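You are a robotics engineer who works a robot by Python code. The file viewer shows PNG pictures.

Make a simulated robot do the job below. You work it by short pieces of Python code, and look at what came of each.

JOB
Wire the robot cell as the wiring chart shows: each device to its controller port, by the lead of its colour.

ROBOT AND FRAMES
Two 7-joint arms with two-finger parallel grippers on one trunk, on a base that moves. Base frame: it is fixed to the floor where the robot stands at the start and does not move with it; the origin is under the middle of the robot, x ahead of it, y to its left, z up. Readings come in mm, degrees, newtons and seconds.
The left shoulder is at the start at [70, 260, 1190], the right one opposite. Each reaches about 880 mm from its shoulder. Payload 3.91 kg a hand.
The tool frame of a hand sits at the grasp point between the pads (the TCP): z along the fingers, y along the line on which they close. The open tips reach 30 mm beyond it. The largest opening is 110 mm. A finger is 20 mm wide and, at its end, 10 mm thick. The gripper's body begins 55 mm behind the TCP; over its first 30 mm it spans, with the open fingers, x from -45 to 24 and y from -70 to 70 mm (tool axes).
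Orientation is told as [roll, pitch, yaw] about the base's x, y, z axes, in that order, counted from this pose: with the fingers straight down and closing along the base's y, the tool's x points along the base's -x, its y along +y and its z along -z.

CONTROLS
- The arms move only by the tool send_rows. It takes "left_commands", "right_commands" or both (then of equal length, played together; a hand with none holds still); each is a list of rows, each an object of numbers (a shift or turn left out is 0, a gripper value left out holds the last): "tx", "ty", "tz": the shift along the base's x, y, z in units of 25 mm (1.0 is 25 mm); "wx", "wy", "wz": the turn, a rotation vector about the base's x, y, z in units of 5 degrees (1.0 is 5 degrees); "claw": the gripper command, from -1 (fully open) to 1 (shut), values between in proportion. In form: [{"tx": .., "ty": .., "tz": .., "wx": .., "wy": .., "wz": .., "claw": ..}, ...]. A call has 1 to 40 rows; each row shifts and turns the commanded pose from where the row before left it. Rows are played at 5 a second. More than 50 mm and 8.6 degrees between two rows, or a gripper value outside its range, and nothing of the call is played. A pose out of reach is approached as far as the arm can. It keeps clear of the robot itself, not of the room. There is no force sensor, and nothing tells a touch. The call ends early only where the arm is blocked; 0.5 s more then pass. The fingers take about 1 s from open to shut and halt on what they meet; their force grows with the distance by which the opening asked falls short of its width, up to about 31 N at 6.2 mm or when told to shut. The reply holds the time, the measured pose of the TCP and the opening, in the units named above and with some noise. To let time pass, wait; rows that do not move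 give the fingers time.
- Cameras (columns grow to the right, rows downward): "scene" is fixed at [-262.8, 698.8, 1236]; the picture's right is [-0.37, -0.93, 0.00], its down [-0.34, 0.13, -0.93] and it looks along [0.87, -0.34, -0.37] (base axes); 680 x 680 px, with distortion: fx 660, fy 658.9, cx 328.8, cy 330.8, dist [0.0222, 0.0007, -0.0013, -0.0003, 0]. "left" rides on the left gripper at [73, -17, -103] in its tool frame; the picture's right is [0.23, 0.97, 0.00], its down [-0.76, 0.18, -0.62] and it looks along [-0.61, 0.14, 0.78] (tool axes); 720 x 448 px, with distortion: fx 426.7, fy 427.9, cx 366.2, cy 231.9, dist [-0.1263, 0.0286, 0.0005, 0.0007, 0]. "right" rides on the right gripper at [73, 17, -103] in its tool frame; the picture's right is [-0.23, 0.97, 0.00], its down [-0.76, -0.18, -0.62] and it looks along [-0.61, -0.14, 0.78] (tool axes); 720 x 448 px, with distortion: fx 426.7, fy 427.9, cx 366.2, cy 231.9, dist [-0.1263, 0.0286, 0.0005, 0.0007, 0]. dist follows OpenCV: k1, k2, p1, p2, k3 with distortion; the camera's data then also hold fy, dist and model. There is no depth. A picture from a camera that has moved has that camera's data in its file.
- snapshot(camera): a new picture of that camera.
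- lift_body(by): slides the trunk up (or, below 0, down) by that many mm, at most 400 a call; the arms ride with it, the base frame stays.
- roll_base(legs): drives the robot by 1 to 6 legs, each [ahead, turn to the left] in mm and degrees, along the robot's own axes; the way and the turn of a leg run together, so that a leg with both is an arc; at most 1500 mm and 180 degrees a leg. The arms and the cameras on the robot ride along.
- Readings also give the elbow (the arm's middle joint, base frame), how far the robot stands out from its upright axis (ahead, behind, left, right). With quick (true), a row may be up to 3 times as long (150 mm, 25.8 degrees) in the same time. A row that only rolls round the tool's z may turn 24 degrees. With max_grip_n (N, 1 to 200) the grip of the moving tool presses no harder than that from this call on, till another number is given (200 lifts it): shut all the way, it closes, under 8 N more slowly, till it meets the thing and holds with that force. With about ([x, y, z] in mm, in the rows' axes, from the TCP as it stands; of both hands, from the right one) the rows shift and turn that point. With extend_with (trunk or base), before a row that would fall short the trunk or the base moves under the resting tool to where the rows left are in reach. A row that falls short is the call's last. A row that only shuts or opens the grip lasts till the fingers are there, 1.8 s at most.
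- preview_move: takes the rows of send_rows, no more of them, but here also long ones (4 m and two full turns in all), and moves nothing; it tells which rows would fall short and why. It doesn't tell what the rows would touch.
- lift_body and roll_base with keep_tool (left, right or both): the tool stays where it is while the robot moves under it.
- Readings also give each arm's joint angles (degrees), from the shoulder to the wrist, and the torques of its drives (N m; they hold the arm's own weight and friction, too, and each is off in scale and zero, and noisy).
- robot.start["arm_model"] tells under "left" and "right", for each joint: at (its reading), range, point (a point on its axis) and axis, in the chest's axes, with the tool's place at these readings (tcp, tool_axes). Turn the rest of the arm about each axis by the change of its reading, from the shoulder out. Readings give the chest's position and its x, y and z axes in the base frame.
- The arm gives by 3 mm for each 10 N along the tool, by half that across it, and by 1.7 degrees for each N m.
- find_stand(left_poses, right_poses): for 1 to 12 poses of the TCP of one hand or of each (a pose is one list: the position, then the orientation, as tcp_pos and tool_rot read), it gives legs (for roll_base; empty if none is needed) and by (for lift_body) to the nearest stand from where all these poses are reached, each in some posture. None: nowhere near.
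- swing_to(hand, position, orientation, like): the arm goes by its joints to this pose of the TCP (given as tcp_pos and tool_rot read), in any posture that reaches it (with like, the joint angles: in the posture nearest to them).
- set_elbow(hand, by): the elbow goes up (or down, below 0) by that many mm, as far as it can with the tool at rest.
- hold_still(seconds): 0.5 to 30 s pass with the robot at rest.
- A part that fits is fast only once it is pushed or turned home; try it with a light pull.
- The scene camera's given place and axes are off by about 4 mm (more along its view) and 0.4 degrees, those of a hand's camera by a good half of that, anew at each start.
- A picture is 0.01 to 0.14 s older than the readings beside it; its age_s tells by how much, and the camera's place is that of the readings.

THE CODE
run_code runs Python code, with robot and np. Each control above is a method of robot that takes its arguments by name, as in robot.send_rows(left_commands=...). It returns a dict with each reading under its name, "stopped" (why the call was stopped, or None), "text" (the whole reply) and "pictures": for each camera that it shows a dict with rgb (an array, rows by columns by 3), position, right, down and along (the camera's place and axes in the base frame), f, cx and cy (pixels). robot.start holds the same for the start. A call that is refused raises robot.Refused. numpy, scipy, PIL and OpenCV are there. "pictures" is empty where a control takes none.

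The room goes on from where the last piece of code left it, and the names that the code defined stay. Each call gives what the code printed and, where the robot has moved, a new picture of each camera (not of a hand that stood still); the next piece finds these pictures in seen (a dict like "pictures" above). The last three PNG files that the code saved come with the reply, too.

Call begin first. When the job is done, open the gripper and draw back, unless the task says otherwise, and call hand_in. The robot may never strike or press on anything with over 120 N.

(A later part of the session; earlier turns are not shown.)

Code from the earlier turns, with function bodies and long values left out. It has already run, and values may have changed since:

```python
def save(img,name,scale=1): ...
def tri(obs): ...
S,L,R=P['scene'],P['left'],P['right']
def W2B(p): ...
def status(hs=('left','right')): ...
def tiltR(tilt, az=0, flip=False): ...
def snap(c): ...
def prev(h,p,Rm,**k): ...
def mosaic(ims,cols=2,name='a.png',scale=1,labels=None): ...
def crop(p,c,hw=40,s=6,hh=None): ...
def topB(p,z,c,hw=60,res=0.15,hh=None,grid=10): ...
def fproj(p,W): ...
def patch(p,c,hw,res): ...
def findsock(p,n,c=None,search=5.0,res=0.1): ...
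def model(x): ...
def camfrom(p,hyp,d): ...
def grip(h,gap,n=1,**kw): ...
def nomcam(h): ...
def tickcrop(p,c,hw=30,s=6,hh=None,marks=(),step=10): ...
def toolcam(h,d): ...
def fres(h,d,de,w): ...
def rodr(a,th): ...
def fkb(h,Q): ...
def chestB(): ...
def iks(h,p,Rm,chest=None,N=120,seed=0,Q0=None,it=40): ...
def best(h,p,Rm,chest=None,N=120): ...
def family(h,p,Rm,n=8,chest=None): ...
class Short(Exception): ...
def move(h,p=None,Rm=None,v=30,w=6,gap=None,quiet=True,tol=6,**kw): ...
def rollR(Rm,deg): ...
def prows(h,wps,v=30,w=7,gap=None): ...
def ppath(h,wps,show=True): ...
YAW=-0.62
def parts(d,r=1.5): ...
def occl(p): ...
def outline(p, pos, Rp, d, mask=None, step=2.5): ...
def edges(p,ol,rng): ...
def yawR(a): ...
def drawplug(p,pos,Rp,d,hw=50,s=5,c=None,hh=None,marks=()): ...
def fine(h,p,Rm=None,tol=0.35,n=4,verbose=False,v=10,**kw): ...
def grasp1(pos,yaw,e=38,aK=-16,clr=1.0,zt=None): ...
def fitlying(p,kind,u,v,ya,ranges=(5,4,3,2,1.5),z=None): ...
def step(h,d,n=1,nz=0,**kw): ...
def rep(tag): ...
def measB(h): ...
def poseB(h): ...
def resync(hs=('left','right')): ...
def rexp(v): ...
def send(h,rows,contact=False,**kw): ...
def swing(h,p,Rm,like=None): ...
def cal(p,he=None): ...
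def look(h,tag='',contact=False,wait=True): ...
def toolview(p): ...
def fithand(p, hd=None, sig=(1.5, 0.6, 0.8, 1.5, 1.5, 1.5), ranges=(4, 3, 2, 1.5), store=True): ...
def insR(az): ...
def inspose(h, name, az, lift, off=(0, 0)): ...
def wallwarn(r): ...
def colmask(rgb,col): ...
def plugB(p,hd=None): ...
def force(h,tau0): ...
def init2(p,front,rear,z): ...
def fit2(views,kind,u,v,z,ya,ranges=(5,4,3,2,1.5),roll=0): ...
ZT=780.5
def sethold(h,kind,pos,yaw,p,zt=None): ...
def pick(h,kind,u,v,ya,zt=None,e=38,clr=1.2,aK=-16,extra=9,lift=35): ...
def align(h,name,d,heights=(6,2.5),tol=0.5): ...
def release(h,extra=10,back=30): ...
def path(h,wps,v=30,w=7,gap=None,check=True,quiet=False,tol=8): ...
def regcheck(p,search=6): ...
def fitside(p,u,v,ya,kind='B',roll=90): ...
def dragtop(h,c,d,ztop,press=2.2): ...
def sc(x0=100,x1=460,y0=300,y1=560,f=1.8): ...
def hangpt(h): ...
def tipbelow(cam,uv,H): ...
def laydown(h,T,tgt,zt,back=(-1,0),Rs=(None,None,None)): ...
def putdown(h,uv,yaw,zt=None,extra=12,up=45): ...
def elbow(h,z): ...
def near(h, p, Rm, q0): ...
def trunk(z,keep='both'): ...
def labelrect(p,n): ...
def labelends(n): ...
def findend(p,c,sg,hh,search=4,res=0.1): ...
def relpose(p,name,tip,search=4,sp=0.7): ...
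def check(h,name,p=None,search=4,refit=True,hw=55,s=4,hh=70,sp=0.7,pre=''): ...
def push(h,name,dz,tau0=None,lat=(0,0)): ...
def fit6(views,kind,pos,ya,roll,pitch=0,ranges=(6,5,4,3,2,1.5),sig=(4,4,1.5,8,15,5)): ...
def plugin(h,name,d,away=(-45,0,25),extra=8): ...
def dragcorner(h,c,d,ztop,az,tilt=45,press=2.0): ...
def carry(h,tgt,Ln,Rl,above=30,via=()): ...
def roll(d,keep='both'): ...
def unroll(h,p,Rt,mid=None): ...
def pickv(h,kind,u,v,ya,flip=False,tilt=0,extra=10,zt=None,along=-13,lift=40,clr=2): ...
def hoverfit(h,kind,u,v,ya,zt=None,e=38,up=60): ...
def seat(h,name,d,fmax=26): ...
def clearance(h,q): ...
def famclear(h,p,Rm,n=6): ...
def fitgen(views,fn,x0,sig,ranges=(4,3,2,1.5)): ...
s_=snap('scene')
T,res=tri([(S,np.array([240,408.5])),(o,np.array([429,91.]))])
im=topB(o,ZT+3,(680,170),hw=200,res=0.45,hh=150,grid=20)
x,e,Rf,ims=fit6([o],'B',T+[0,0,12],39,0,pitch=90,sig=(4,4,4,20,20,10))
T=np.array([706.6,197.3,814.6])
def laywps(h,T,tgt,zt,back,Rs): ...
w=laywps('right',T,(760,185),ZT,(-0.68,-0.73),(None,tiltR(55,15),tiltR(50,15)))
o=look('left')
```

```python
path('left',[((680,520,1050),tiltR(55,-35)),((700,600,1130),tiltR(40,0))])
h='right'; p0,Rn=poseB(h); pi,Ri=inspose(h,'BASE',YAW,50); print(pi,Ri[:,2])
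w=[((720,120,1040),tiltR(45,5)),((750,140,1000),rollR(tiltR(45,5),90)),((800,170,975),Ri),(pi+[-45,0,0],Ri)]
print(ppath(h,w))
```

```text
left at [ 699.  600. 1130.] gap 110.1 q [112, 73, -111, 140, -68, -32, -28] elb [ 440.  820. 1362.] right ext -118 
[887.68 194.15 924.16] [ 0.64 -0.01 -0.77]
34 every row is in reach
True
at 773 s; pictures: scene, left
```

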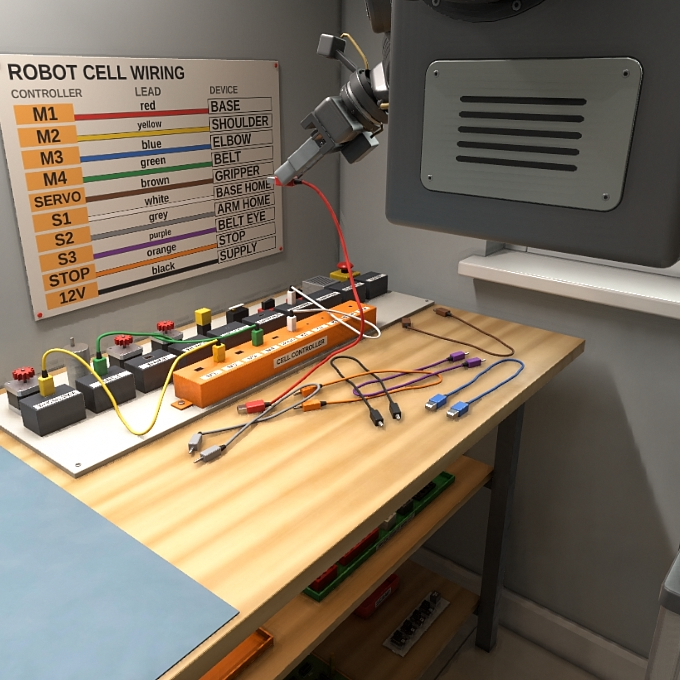

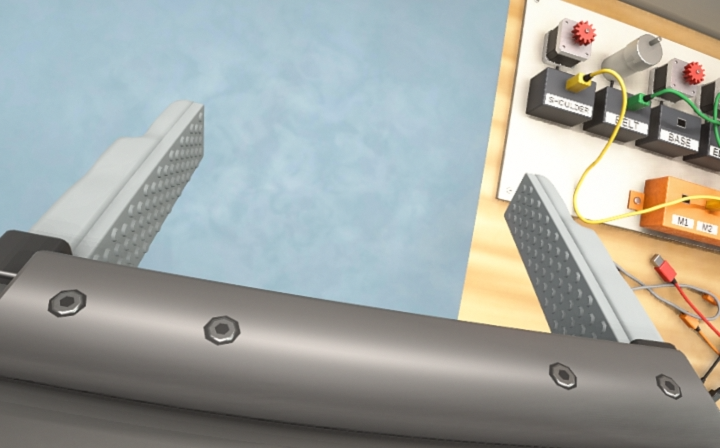

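```python
path(h,w,v=20); p=look(h); save(p['rgb'],'a.png',1.5); save(sc(60,400,230,470,3),'b.png') if False else None
s_=snap('scene'); save(crop(s_,(220,340),150,3,110),'b.png')
```

```text
right at [843. 194. 924.] gap 15.2 q [68, 4, -92, 78, -60, -57, 148] elb [ 649.  -55. 1183.] right ext -119
at 781 s; pictures: scene, right, a.png, b.png
```

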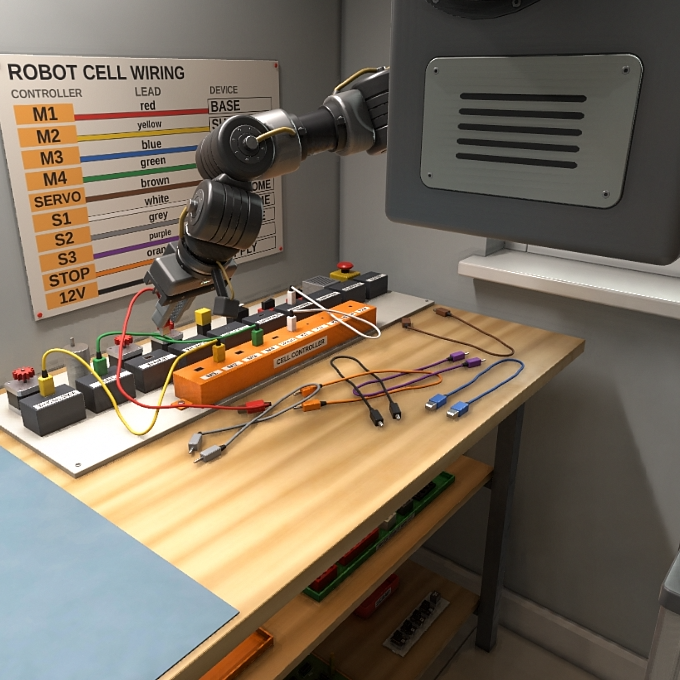

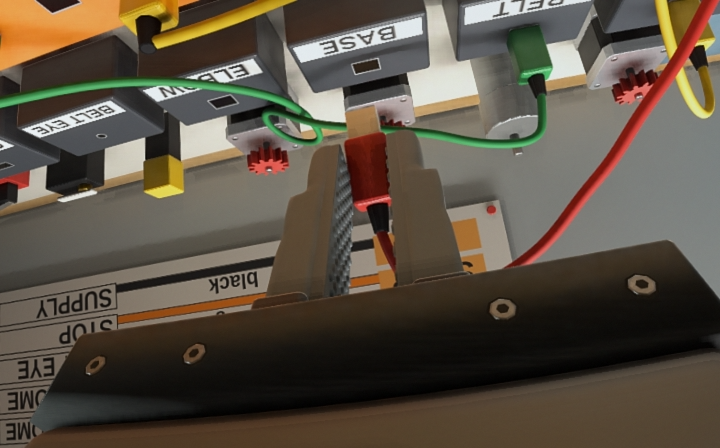

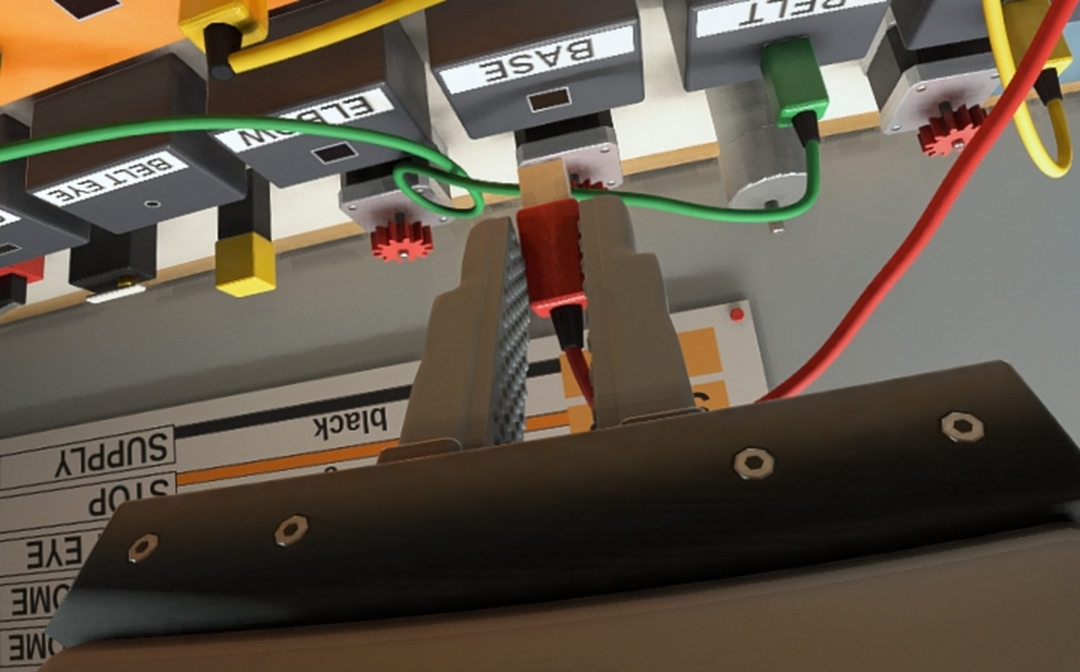

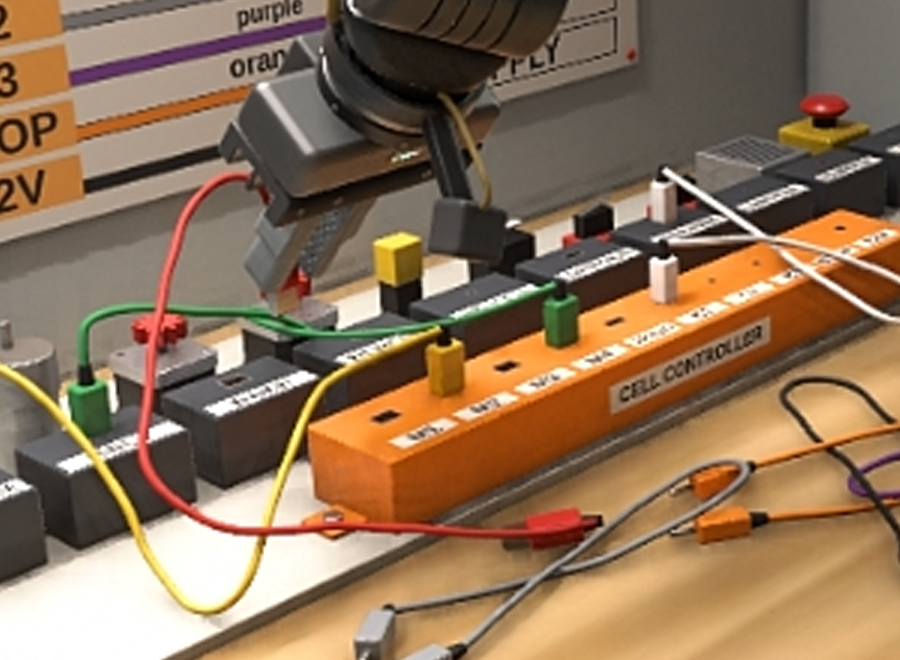

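```python
p13=inspose(h,'BASE',YAW,13)[0]
path(h,[(p13+[-35,0,0],Ri,10),(p13,Ri,6)])
d,ok,im,p=check(h,'BASE'); s_=snap('scene'); mosaic([im,crop(s_,(160,345),70,4,70)],2,'a.png')
```

```text
right at [888. 194. 887.] gap 15.2 q [68, 1, -99, 63, -44, -47, 136] elb [ 648.  -32. 1180.] right ext -114 
BASE id215 TIP [ 0.25  0.19 12.72] corr [ 0.4  0.3 -0.2] socks 1* labs 3 rms 0.3 slip [0.1 0.2]
at 784 s; pictures: scene, right, a.png
```

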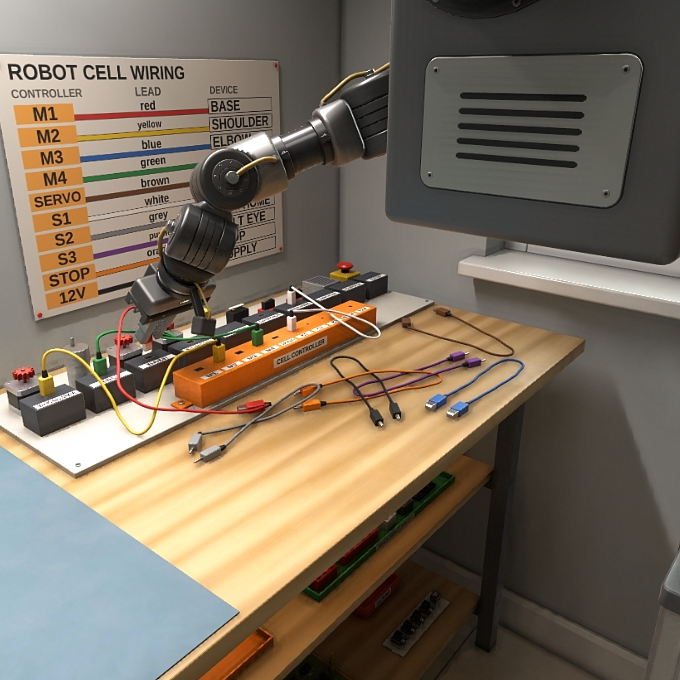

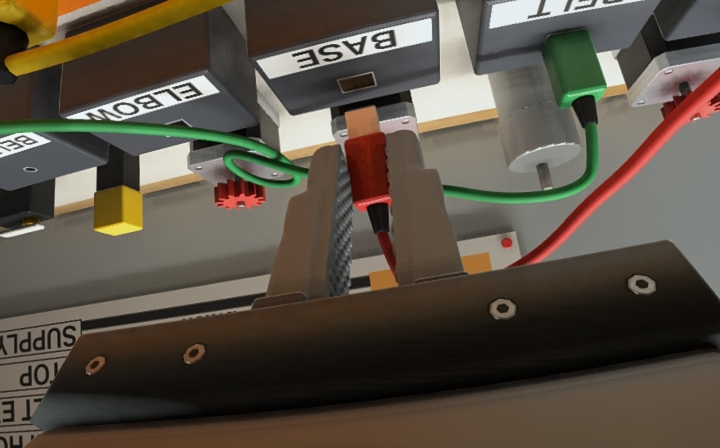

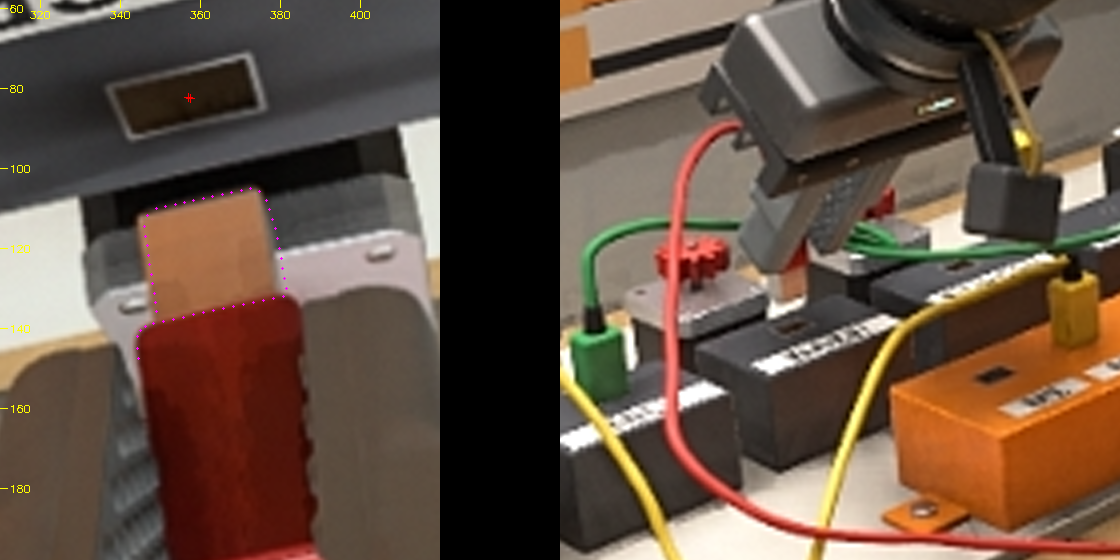

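```python
a=plugin(h,'BASE',d)
```

```text
BASE id216 TIP [-0.37 -0.51  5.52] corr [ 0.2  0.  -0. ] socks 0 labs 4 rms 0.4 slip [0.  0.2]
BASE id217 TIP [0.79 0.42 3.11] corr [ 0.  -0.3  0.4] socks 0 labs 4 rms 0.4 slip [0.1 0.2]
BASE id218 TIP [0.24 0.03 2.83] corr [ 0.  -0.3 -0.2] socks 0 labs 4 rms 0.4 slip [0.1 0.2]
  lag [0.5 0.7 1.7] F [ 0. -0.  3.] BASE id219 TIP [-0.56  0.39 -1.78] corr [-0.6  0.3 -0.4] socks 0 labs 4 rms 0.3 slip [0.1 0. ]
  lag [0.3 1.  1.4] F [-2. -0.  5.] BASE id220 TIP [-0.19  0.37 -5.89] corr [ 0.  -0.1  0.3] socks 0 labs 5 rms 0.6 slip [ 0.4 -0. ]
  lag [-0.   1.2  3.8] F [-1. -0.  9.] BASE id221 TIP [-0.29  0.37 -6.93] corr [ 0.  -0.4 -0.2] socks 0 labs 5 rms 0.5 slip [-0.1 -0.1]
  lag [-0.7  1.   3.3] F [-2.  0.  9.] BASE id222 TIP [ -0.41   0.41 -10.43] corr [ 0.5 -0.1 -0.2] socks 0 labs 5 rms 0.5 slip [0.4 0. ]
  lag [-0.1  1.9  4.6] F [-1. -1. 10.] BASE id223 TIP [ -0.46   0.38 -11.68] corr [-0.3 -1.   0.2] socks 0 labs 4 rms 0.4 slip [-0.1 -0.1]
  lag [-1.   1.6  7.5] F [-2. -1. 18.] BASE id224 TIP [ -0.46   0.4  -11.72] corr [ 0.4 -0.5 -0.2] socks 0 labs 3 rms 0.5 slip [-0.  -0.1]
  lag [ 0.5  1.2 -2.2] F [ 0.  3. -7.] BASE id225 TIP [ -0.27   0.3  -11.9 ] corr [ 0.2 -0.4  0.4] socks 0 labs 5 rms 0.5 slip [ 0.1 -0. ]
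SEATED BASE home -11.72 on pull -11.9
at 804 s; pictures: scene, right, a.png
```

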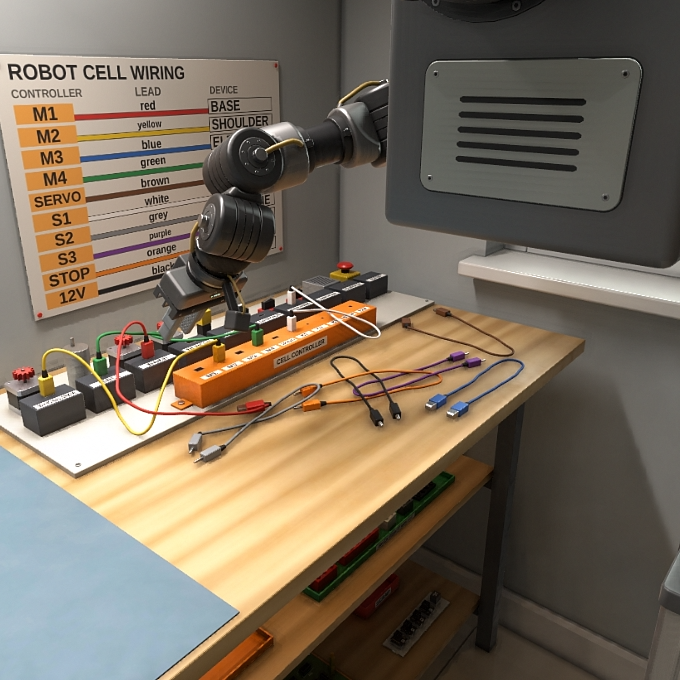

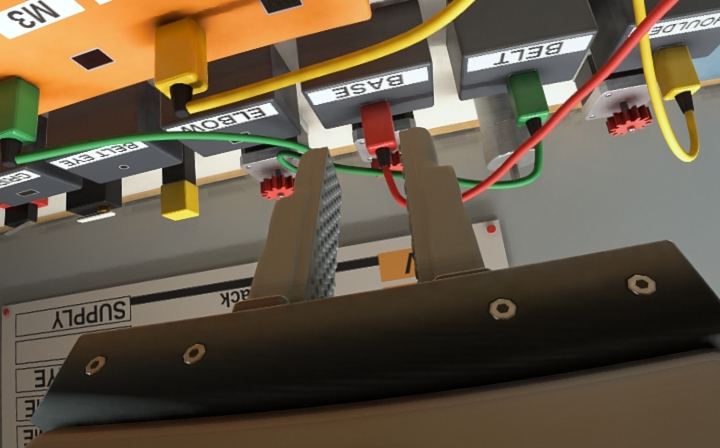

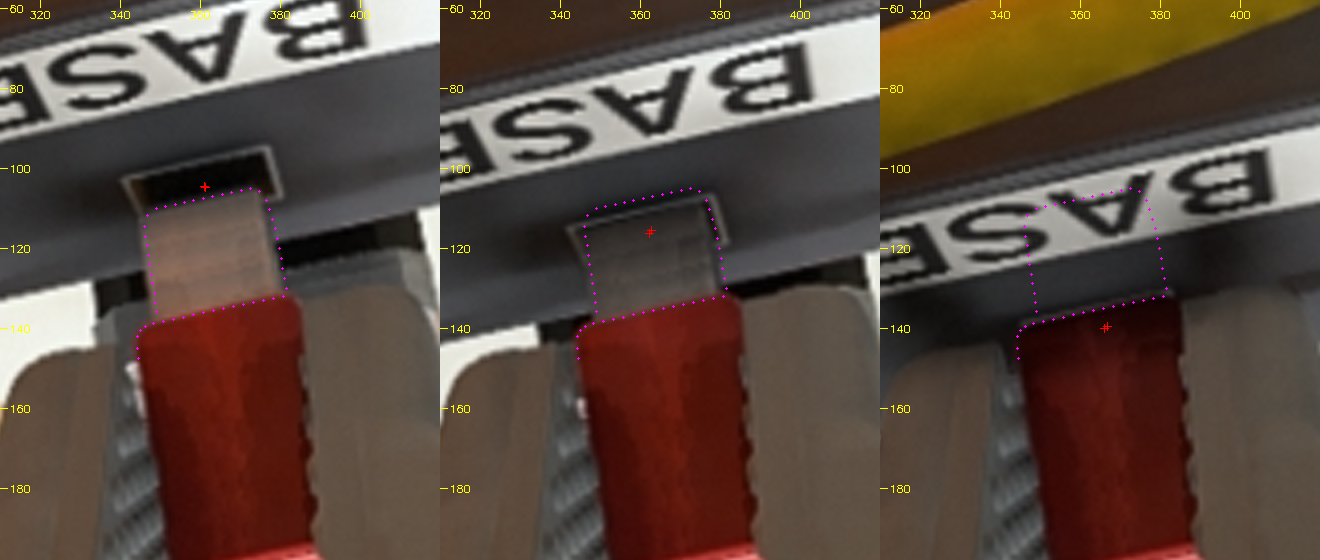

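```python
unroll(h,(700,120,900),tiltR(40,45))
p=look(h); save(topB(p,ZT+6,(735,160),hw=80,res=0.2,hh=60),'a.png')
```

```text
right at [700. 120. 900.] gap 99.8 q [76, 29, -123, 114, -11, -42, -83] elb [ 623. -219. 1222.] right ext -292
at 812 s; pictures: scene, right, a.png
```

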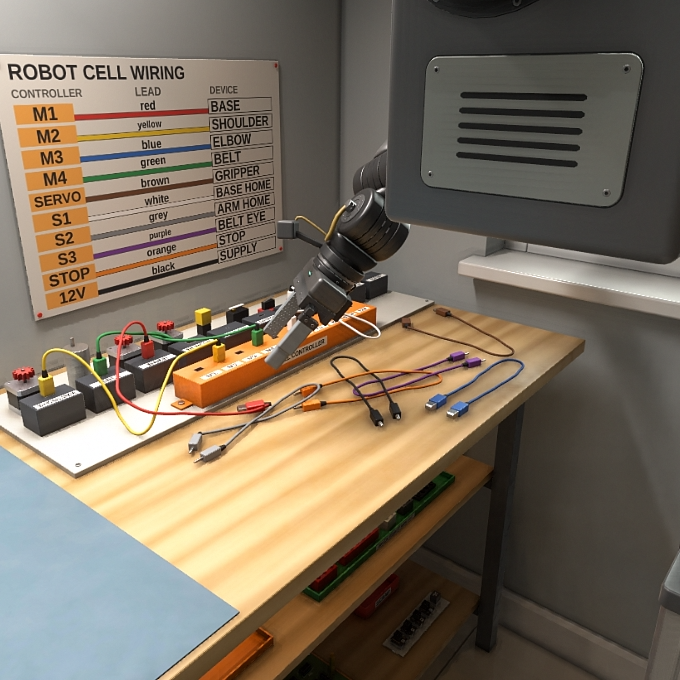

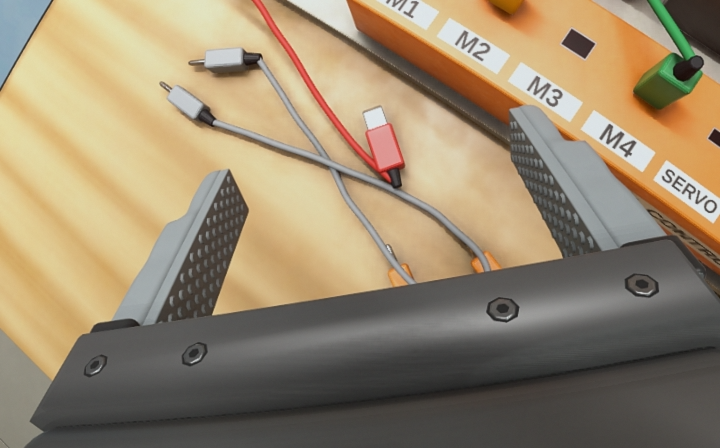

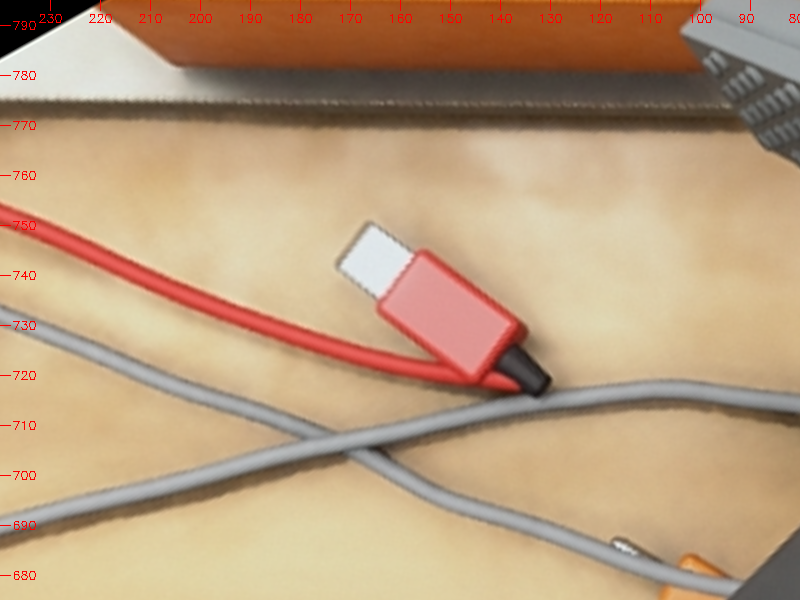

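```python
x,er,im=fitlying(p,'B',740,160,52); print(x,er)
print(ppath(h,[((735,150,850),tiltR(0,52)),((735,150,816),tiltR(0,52)),((735,150,850),tiltR(0,52)),((738,130,850),tiltR(0,-10)),((738,130,816),tiltR(0,-10))]))
im2=pickv(h,'B',*x,clr=5.5,lift=25)
mosaic([im,im2],2,'a.png')
```

```text
[738.76 159.44  53.37] 0.6413911358440866
21 every row is in reach
True
right at [731. 149. 838.] gap 36.6 q [80, -1, -125, 75, -54, -1, -65] elb [ 665.  -29. 1242.] right ext -119 
  lying [737.62 159.03  52.13] 0.69
  gap 14.9
at 821 s; pictures: scene, right, a.png
```

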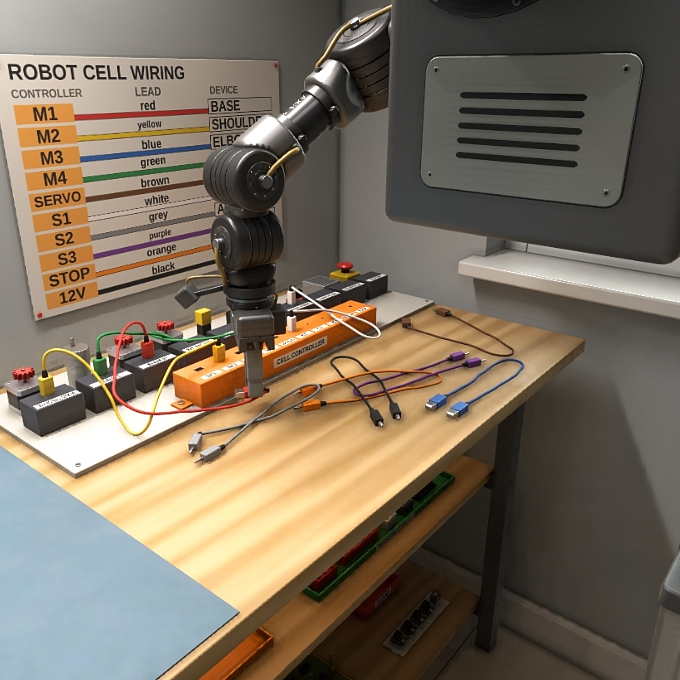

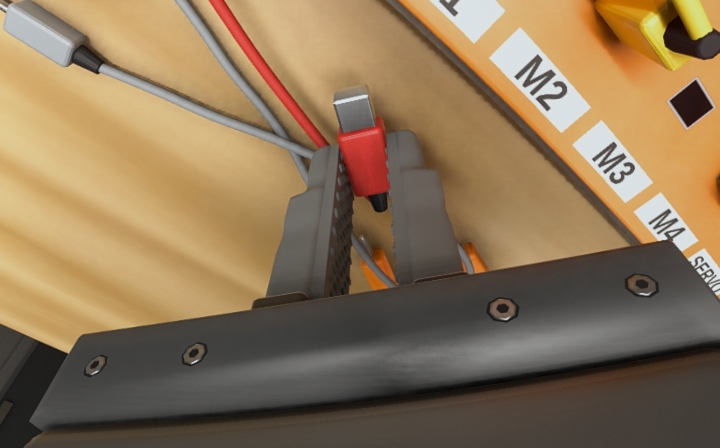

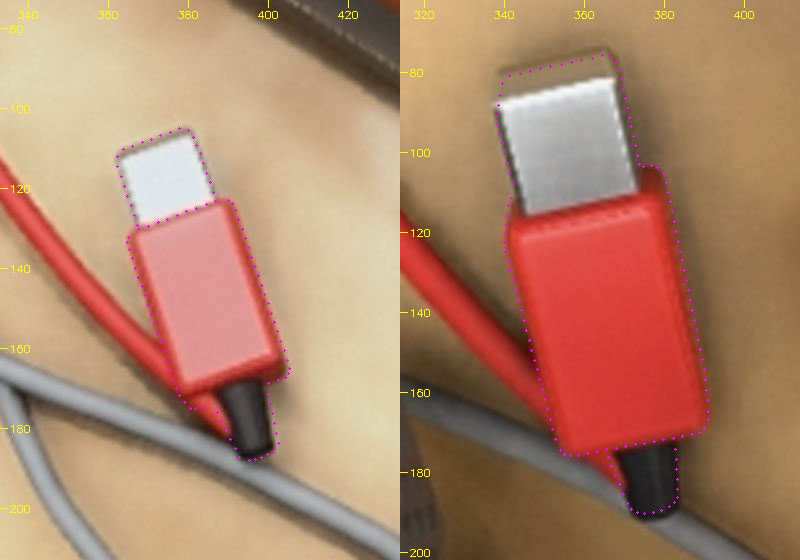

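```python
putdown(h,(750,130),-15,up=40)
x,im,p=hoverfit(h,'B',750,130,-15,e=40); mosaic([im,topB(p,ZT+6,(735,135),hw=60,res=0.2,hh=55)],2,'a.png')
```

```text
10 every row is in reach
right at [719. 138. 868.] gap 44.9 q [78, -20, -144, 92, -84, -48, 60] elb [ 635.   90. 1222.] right ext -124 
[751.32 129.74 -14.29] 0.6135536127343909
at 830 s; pictures: scene, right, a.png
```

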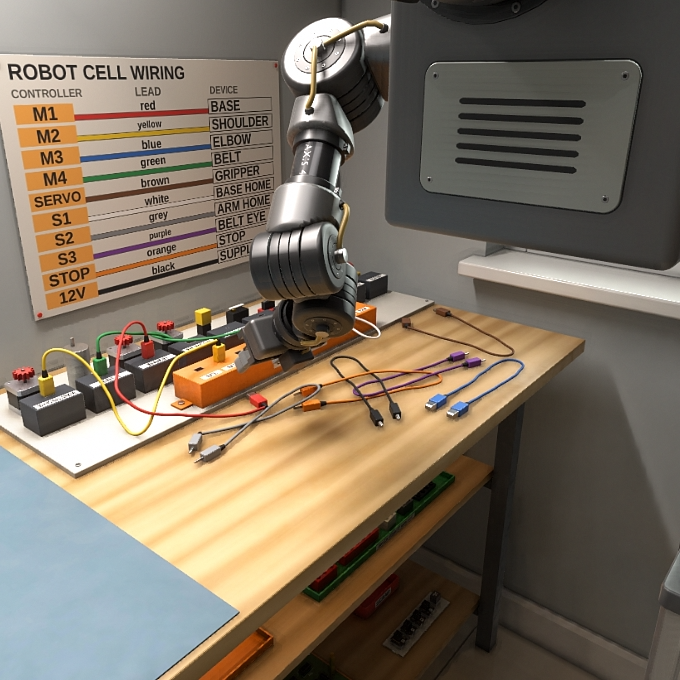

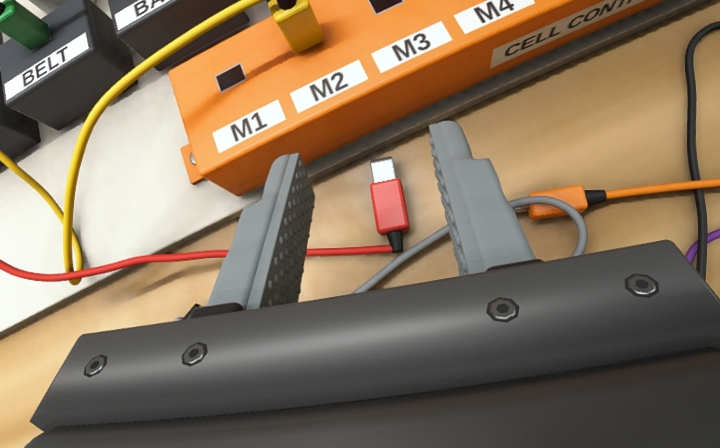

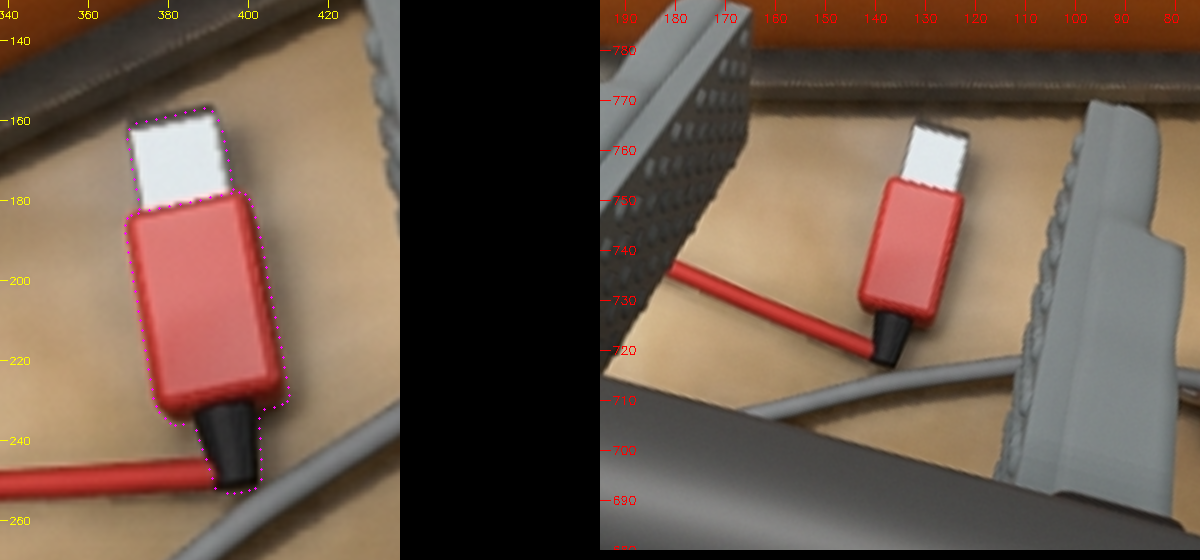

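```python
ims=pick(h,'B',*x,e=40); mosaic(ims,2,'b.png')
p0,Rn=poseB(h); pi,Ri=inspose(h,'M1',YAW,50)
w=[((715,140,925),None),((730,150,935),rollR(Rn,90)),((745,170,935),Ri),(pi+[-30,0,0],Ri)]
path(h,w,v=20)
p=look(h); s_=snap('scene'); save(crop(s_,(200,350),110,4,80),'a.png')
```

```text
lying [751.33 129.97 -14.29] 0.78 tool-G [-0.66  0.41 22.07]
  lying [751.43 129.63 -14.06] 0.75 tool-G [-0.52  0.4   7.87]
  lying [751.34 129.62 -14.01] 0.75 tool-G [-0.36 -0.17 -0.13]
  held gap 15.0 shift [ 0.15 -0.09 -0.09  0.09  0.03 -0.01] 0.77 [ 4.28  0.09 39.43]
29 right hand would fall short: row 22, 23, 24, 25, 26, 27 (row 22: joint 5, 7 at its end (1 is at the shoulder); short by 1.0 mm and 3.0 degrees; another posture of the arm reaches the last pose; with extend_with the robot looks for a place from which the rows are in reach)
Traceback (most recent call last):
  File "code119", line 4, in <module>
    path(h,w,v=20)
    ~~~~^^^^^^^^^^
  File "code54", line 4, in path
    ppath(h,wps); raise Short('preview')
                  ^^^^^^^^^^^^^^^^^^^^^^
Short: preview
at 837 s; pictures: scene, right, b.png
```

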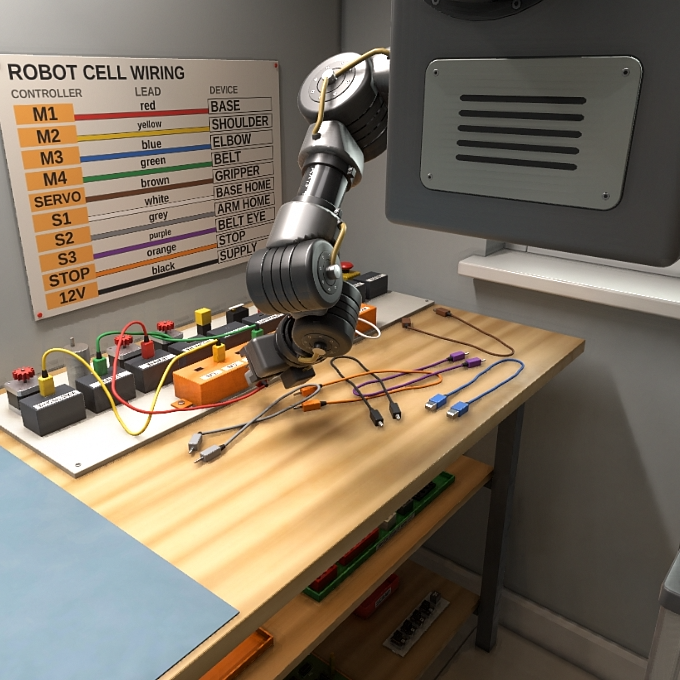

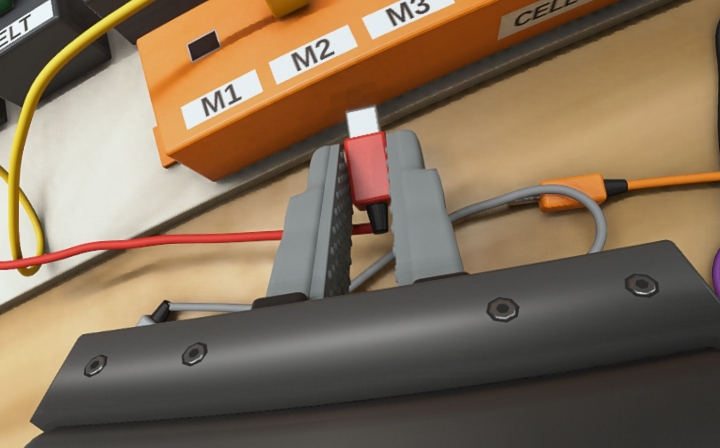

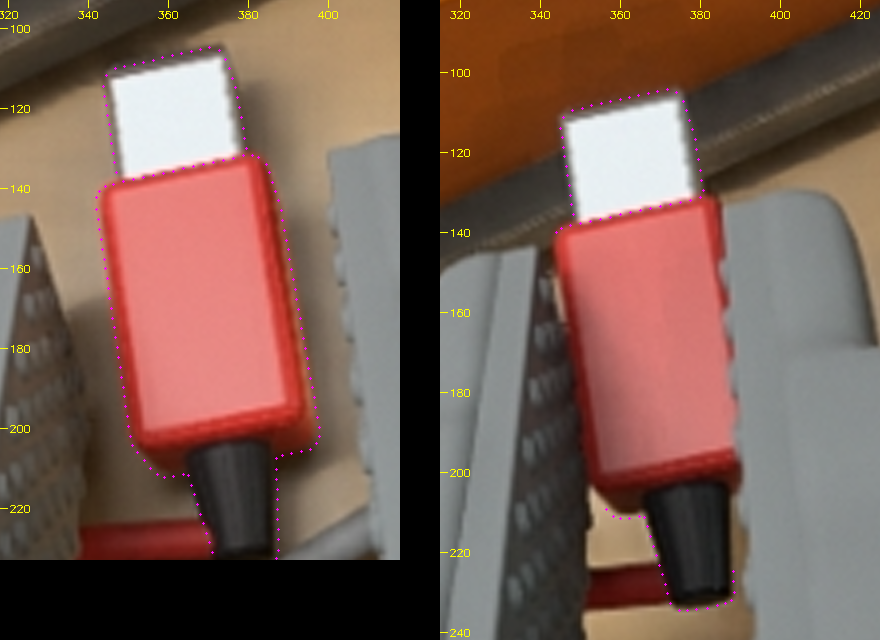

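```python
status()
```

```text
left B [ 699.32  600.49 1129.77] z [ 0.64 -0.   -0.76] x [0.76 0.   0.64] gap 110.1 q [112.0, 72.7, -110.9, 139.8, -67.8, -32.3, -27.6] elb [ 442.3   819.32 1363.8 ]
right B [719.95 137.57 843.44] z [ 0.74 -0.19 -0.64] x [ 0.62 -0.16  0.77] gap 15.0 q [71.8, -15.4, -138.5, 86.5, -83.7, -55.5, 50.9] elb [ 632.65   64.65 1191.3 ]
t 837.3 base [232.15 208.86] 28.8 chest z 1322.3 out [522.0, 284.0, 683.0, 330.0]
at 837 s; pictures: none, as the robot has not moved
```

```python
print('M1'); family(h,pi+[0,0,-60],Ri)
print('here'); family(h,np.array([715,140,925.]),Rn)
for az in (0,15,30):
    R1=tiltR(45,az)
    w=[((715,140,925),R1),((750,150,945),rollR(R1,90)),((765,170,935),Ri),(pi+[-30,0,0],Ri),(pi+[0,0,-60],Ri)]
    print(az); ppath(h,w)
```

```text
M1
   [ 18.  -8. -45.  83.  52. -63.  -7.] 15 elb [434.  20. 976.]
   [ 14. -15. -34.  83.  53. -57. -21.] 7 elb [412.  64. 980.]
   [ 28.   5. -63.  86.  31. -74.  33.] 28 elb [488. -62. 994.]
   [ 37.  11. -70.  88.  -2. -76.  72.] 33 elb [ 529.  -99. 1026.]
   [ 50.  11. -81.  85. -39. -72. 119.] 34 elb [ 588.  -99. 1083.]
   [  64.    7. -101.   83.  -53.  -61.  151.] 21 elb [ 636.  -70. 1153.]
   [  84.  -10. -140.   84.  -46.  -41. -172.] 0 elb [ 663.   29. 1262.]
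   [  87.  -15. -147.   85.  -43.  -38. -165.] 0 elb [ 658.   55. 1278.]
here
   [  5. -17. -44. 103.  84. -41. 140.] 0 elb [352.  79. 970.]
   [  0. -23. -36. 105.  75. -37. 137.] 0 elb [326. 111. 981.]
   [  0. -23. -36. 105.  74. -37. 137.] 0 elb [325. 112. 981.]
   [  26.    3.  -47.  103.  -84. -112.  -40.] 0 elb [479. -53. 989.]
   [  29.    7.  -55.  105.  -71. -109.  -45.] 6 elb [ 497.  -79. 1001.]
   [  38.   14.  -73.  108.  -40. -105.  -58.] 10 elb [ 534. -119. 1034.]
   [  54.   15. -105.  109.   16. -103.  -83.] 11 elb [ 594. -128. 1099.]
   [  71.   -1. -143.  103.   84. -112. -111.] 0 elb [ 646.  -31. 1176.]
0
33 right hand would fall short: row 28, 29 (row 28: joint 5, 7 at its end (1 is at the shoulder); short by 1.0 mm and 4.0 degrees; another posture of the arm reaches the last pose; with extend_with the robot looks for a place from which the rows are in reach)
15
37 every row is in reach
30
31 every row is in reach
at 837 s; pictures: scene
```

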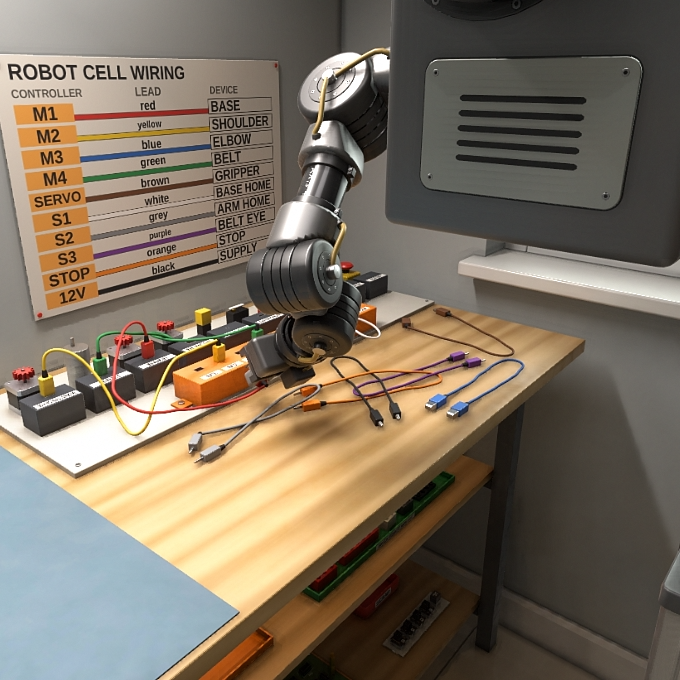

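```python
R1=tiltR(45,25)
path(h,[((715,140,925),R1),((750,150,945),rollR(R1,90)),((765,170,935),Ri),(pi+[-30,0,0],Ri)],v=20)
p=look(h); s_=snap('scene'); save(crop(s_,(200,350),110,4,80),'a.png')
```

```text
right at [766. 175. 924.] gap 15.0 q [34, 11, -60, 101, -24, -89, 84] elb [ 521. -101. 1023.] right ext -164
at 846 s; pictures: scene, right, a.png
```

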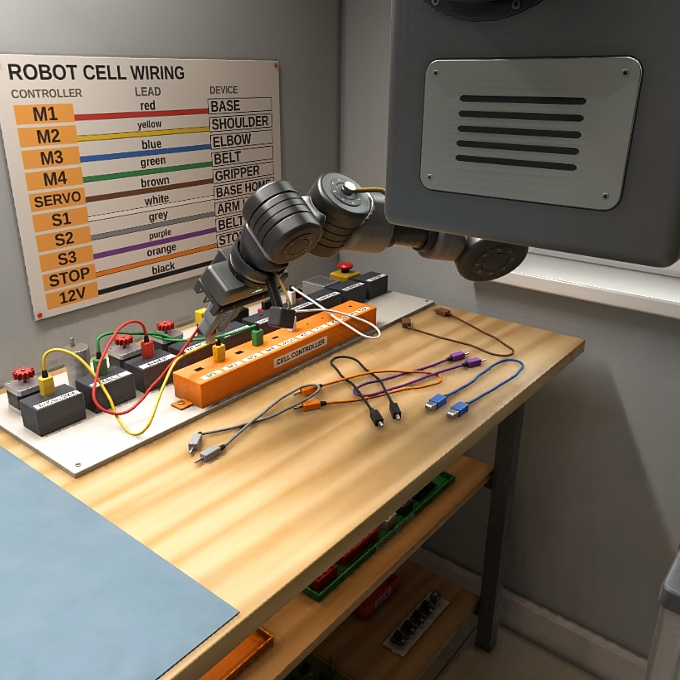

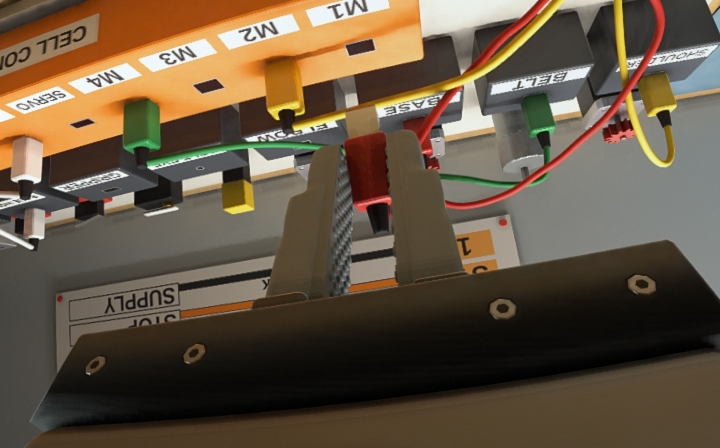

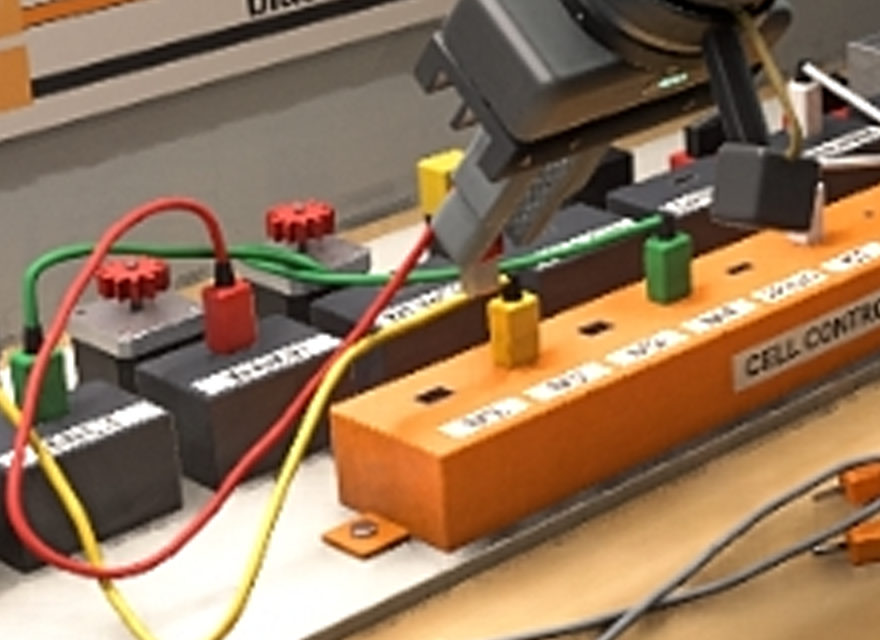

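```python
p13=inspose(h,'M1',YAW,13)[0]
path(h,[(p13+[-32,0,0],Ri,10),(p13,Ri,6)])
d,ok,im,p=check(h,'M1'); s_=snap('scene'); mosaic([im,crop(s_,(195,350),70,4,70)],2,'a.png')
```

```text
right at [796. 175. 887.] gap 15.0 q [40, 11, -68, 90, -23, -79, 91] elb [ 548. -103. 1044.] right ext -170 
M1 id236 TIP [-0.74  0.35 12.6 ] corr [-0.2 -0.1 -0.5] socks 2* labs 7 rms 0.4 slip [0. 0.]
at 849 s; pictures: scene, right, a.png
```

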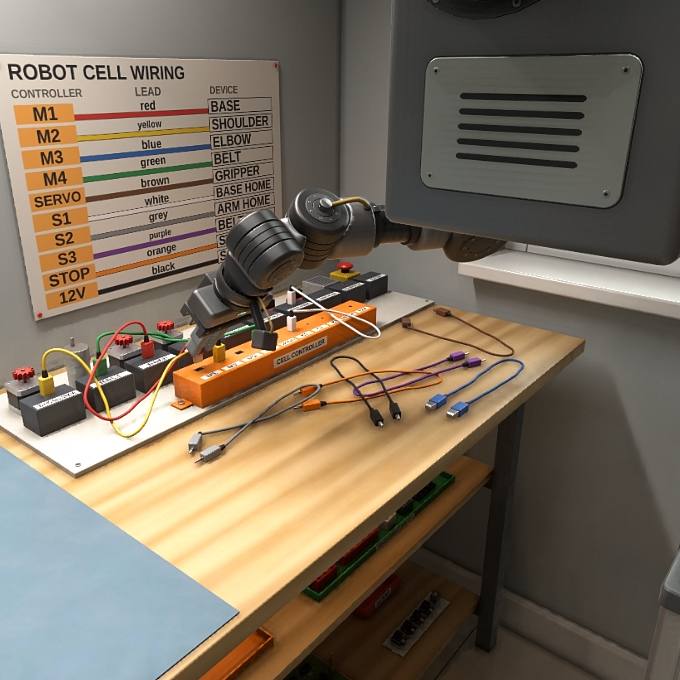

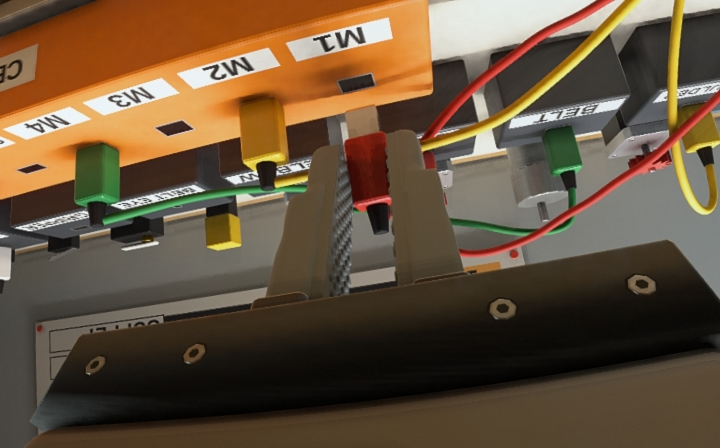

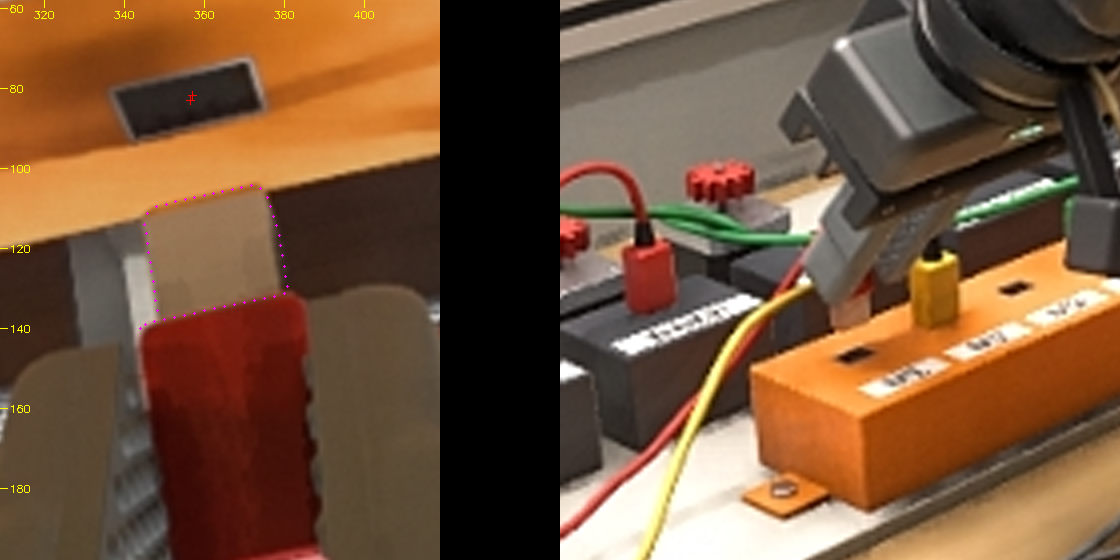

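```python
a=plugin(h,'M1',d,away=(-35,0,30))
```

```text
M1 id237 TIP [0.1  0.01 6.58] corr [ 0.  -0.4 -0.1] socks 2* labs 7 rms 0.5 slip [-0.1  0. ]
M1 id238 TIP [-0.56 -0.42  2.12] corr [-0.1 -0.1 -0.9] socks 1 labs 7 rms 0.5 slip [ 0. -0.]
M1 id239 TIP [0.22 0.46 2.04] corr [ 0.2 -0.3 -0.4] socks 1 labs 7 rms 0.4 slip [ 0. -0.]
M1 id240 TIP [-0.2  -0.15  1.67] corr [-0.3 -0.1 -0.4] socks 1 labs 7 rms 0.5 slip [ 0. -0.]
  lag [-0.7  1.  -0.1] F [-2.  0.  3.] M1 id241 TIP [-0.51 -0.13 -2.12] corr [-0.  -0.3  0.2] socks 1 labs 7 rms 0.5 slip [-0. -0.]
  lag [-0.6  1.4  1.6] F [-1.  1.  3.] M1 id242 TIP [-0.54 -0.1  -5.48] corr [-0.2 -0.6 -0.4] socks 1 labs 7 rms 0.5 slip [-0.1 -0.1]
  lag [-1.3  0.8  3.1] F [-4. -0.  9.] M1 id243 TIP [-0.45 -0.14 -6.89] corr [ 0.4 -0.1 -0.4] socks 1 labs 7 rms 0.5 slip [ 0.  -0.2]
  lag [-1.6  0.7  4.7] F [-3. -0. 12.] M1 id244 TIP [-0.56 -0.03 -7.93] corr [ 0.3  0.1 -0.1] socks 1 labs 7 rms 0.5 slip [ 0.1 -0.1]
  lag [-0.8  2.3  3.6] F [-2. -0.  9.] M1 id245 TIP [ -0.52  -0.09 -11.91] corr [-0.2 -1.5  0. ] socks 1 labs 7 rms 0.4 slip [-0.1 -0.2]
  lag [-1.2  1.1  6. ] F [-3. -1. 18.] M1 id246 TIP [ -0.38  -0.11 -12.05] corr [-0.1 -0.7  0.2] socks 1 labs 7 rms 0.5 slip [-0.1 -0.2]
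  lag [-1.1  0.6 -2.1] F [-0.  3. -5.] M1 id247 TIP [ -0.57  -0.13 -11.96] corr [ 0.5 -0.2 -0.5] socks 1 labs 7 rms 0.5 slip [-0.2 -0.1]
SEATED M1 home -12.05 on pull -11.96
at 868 s; pictures: scene, right, a.png
```

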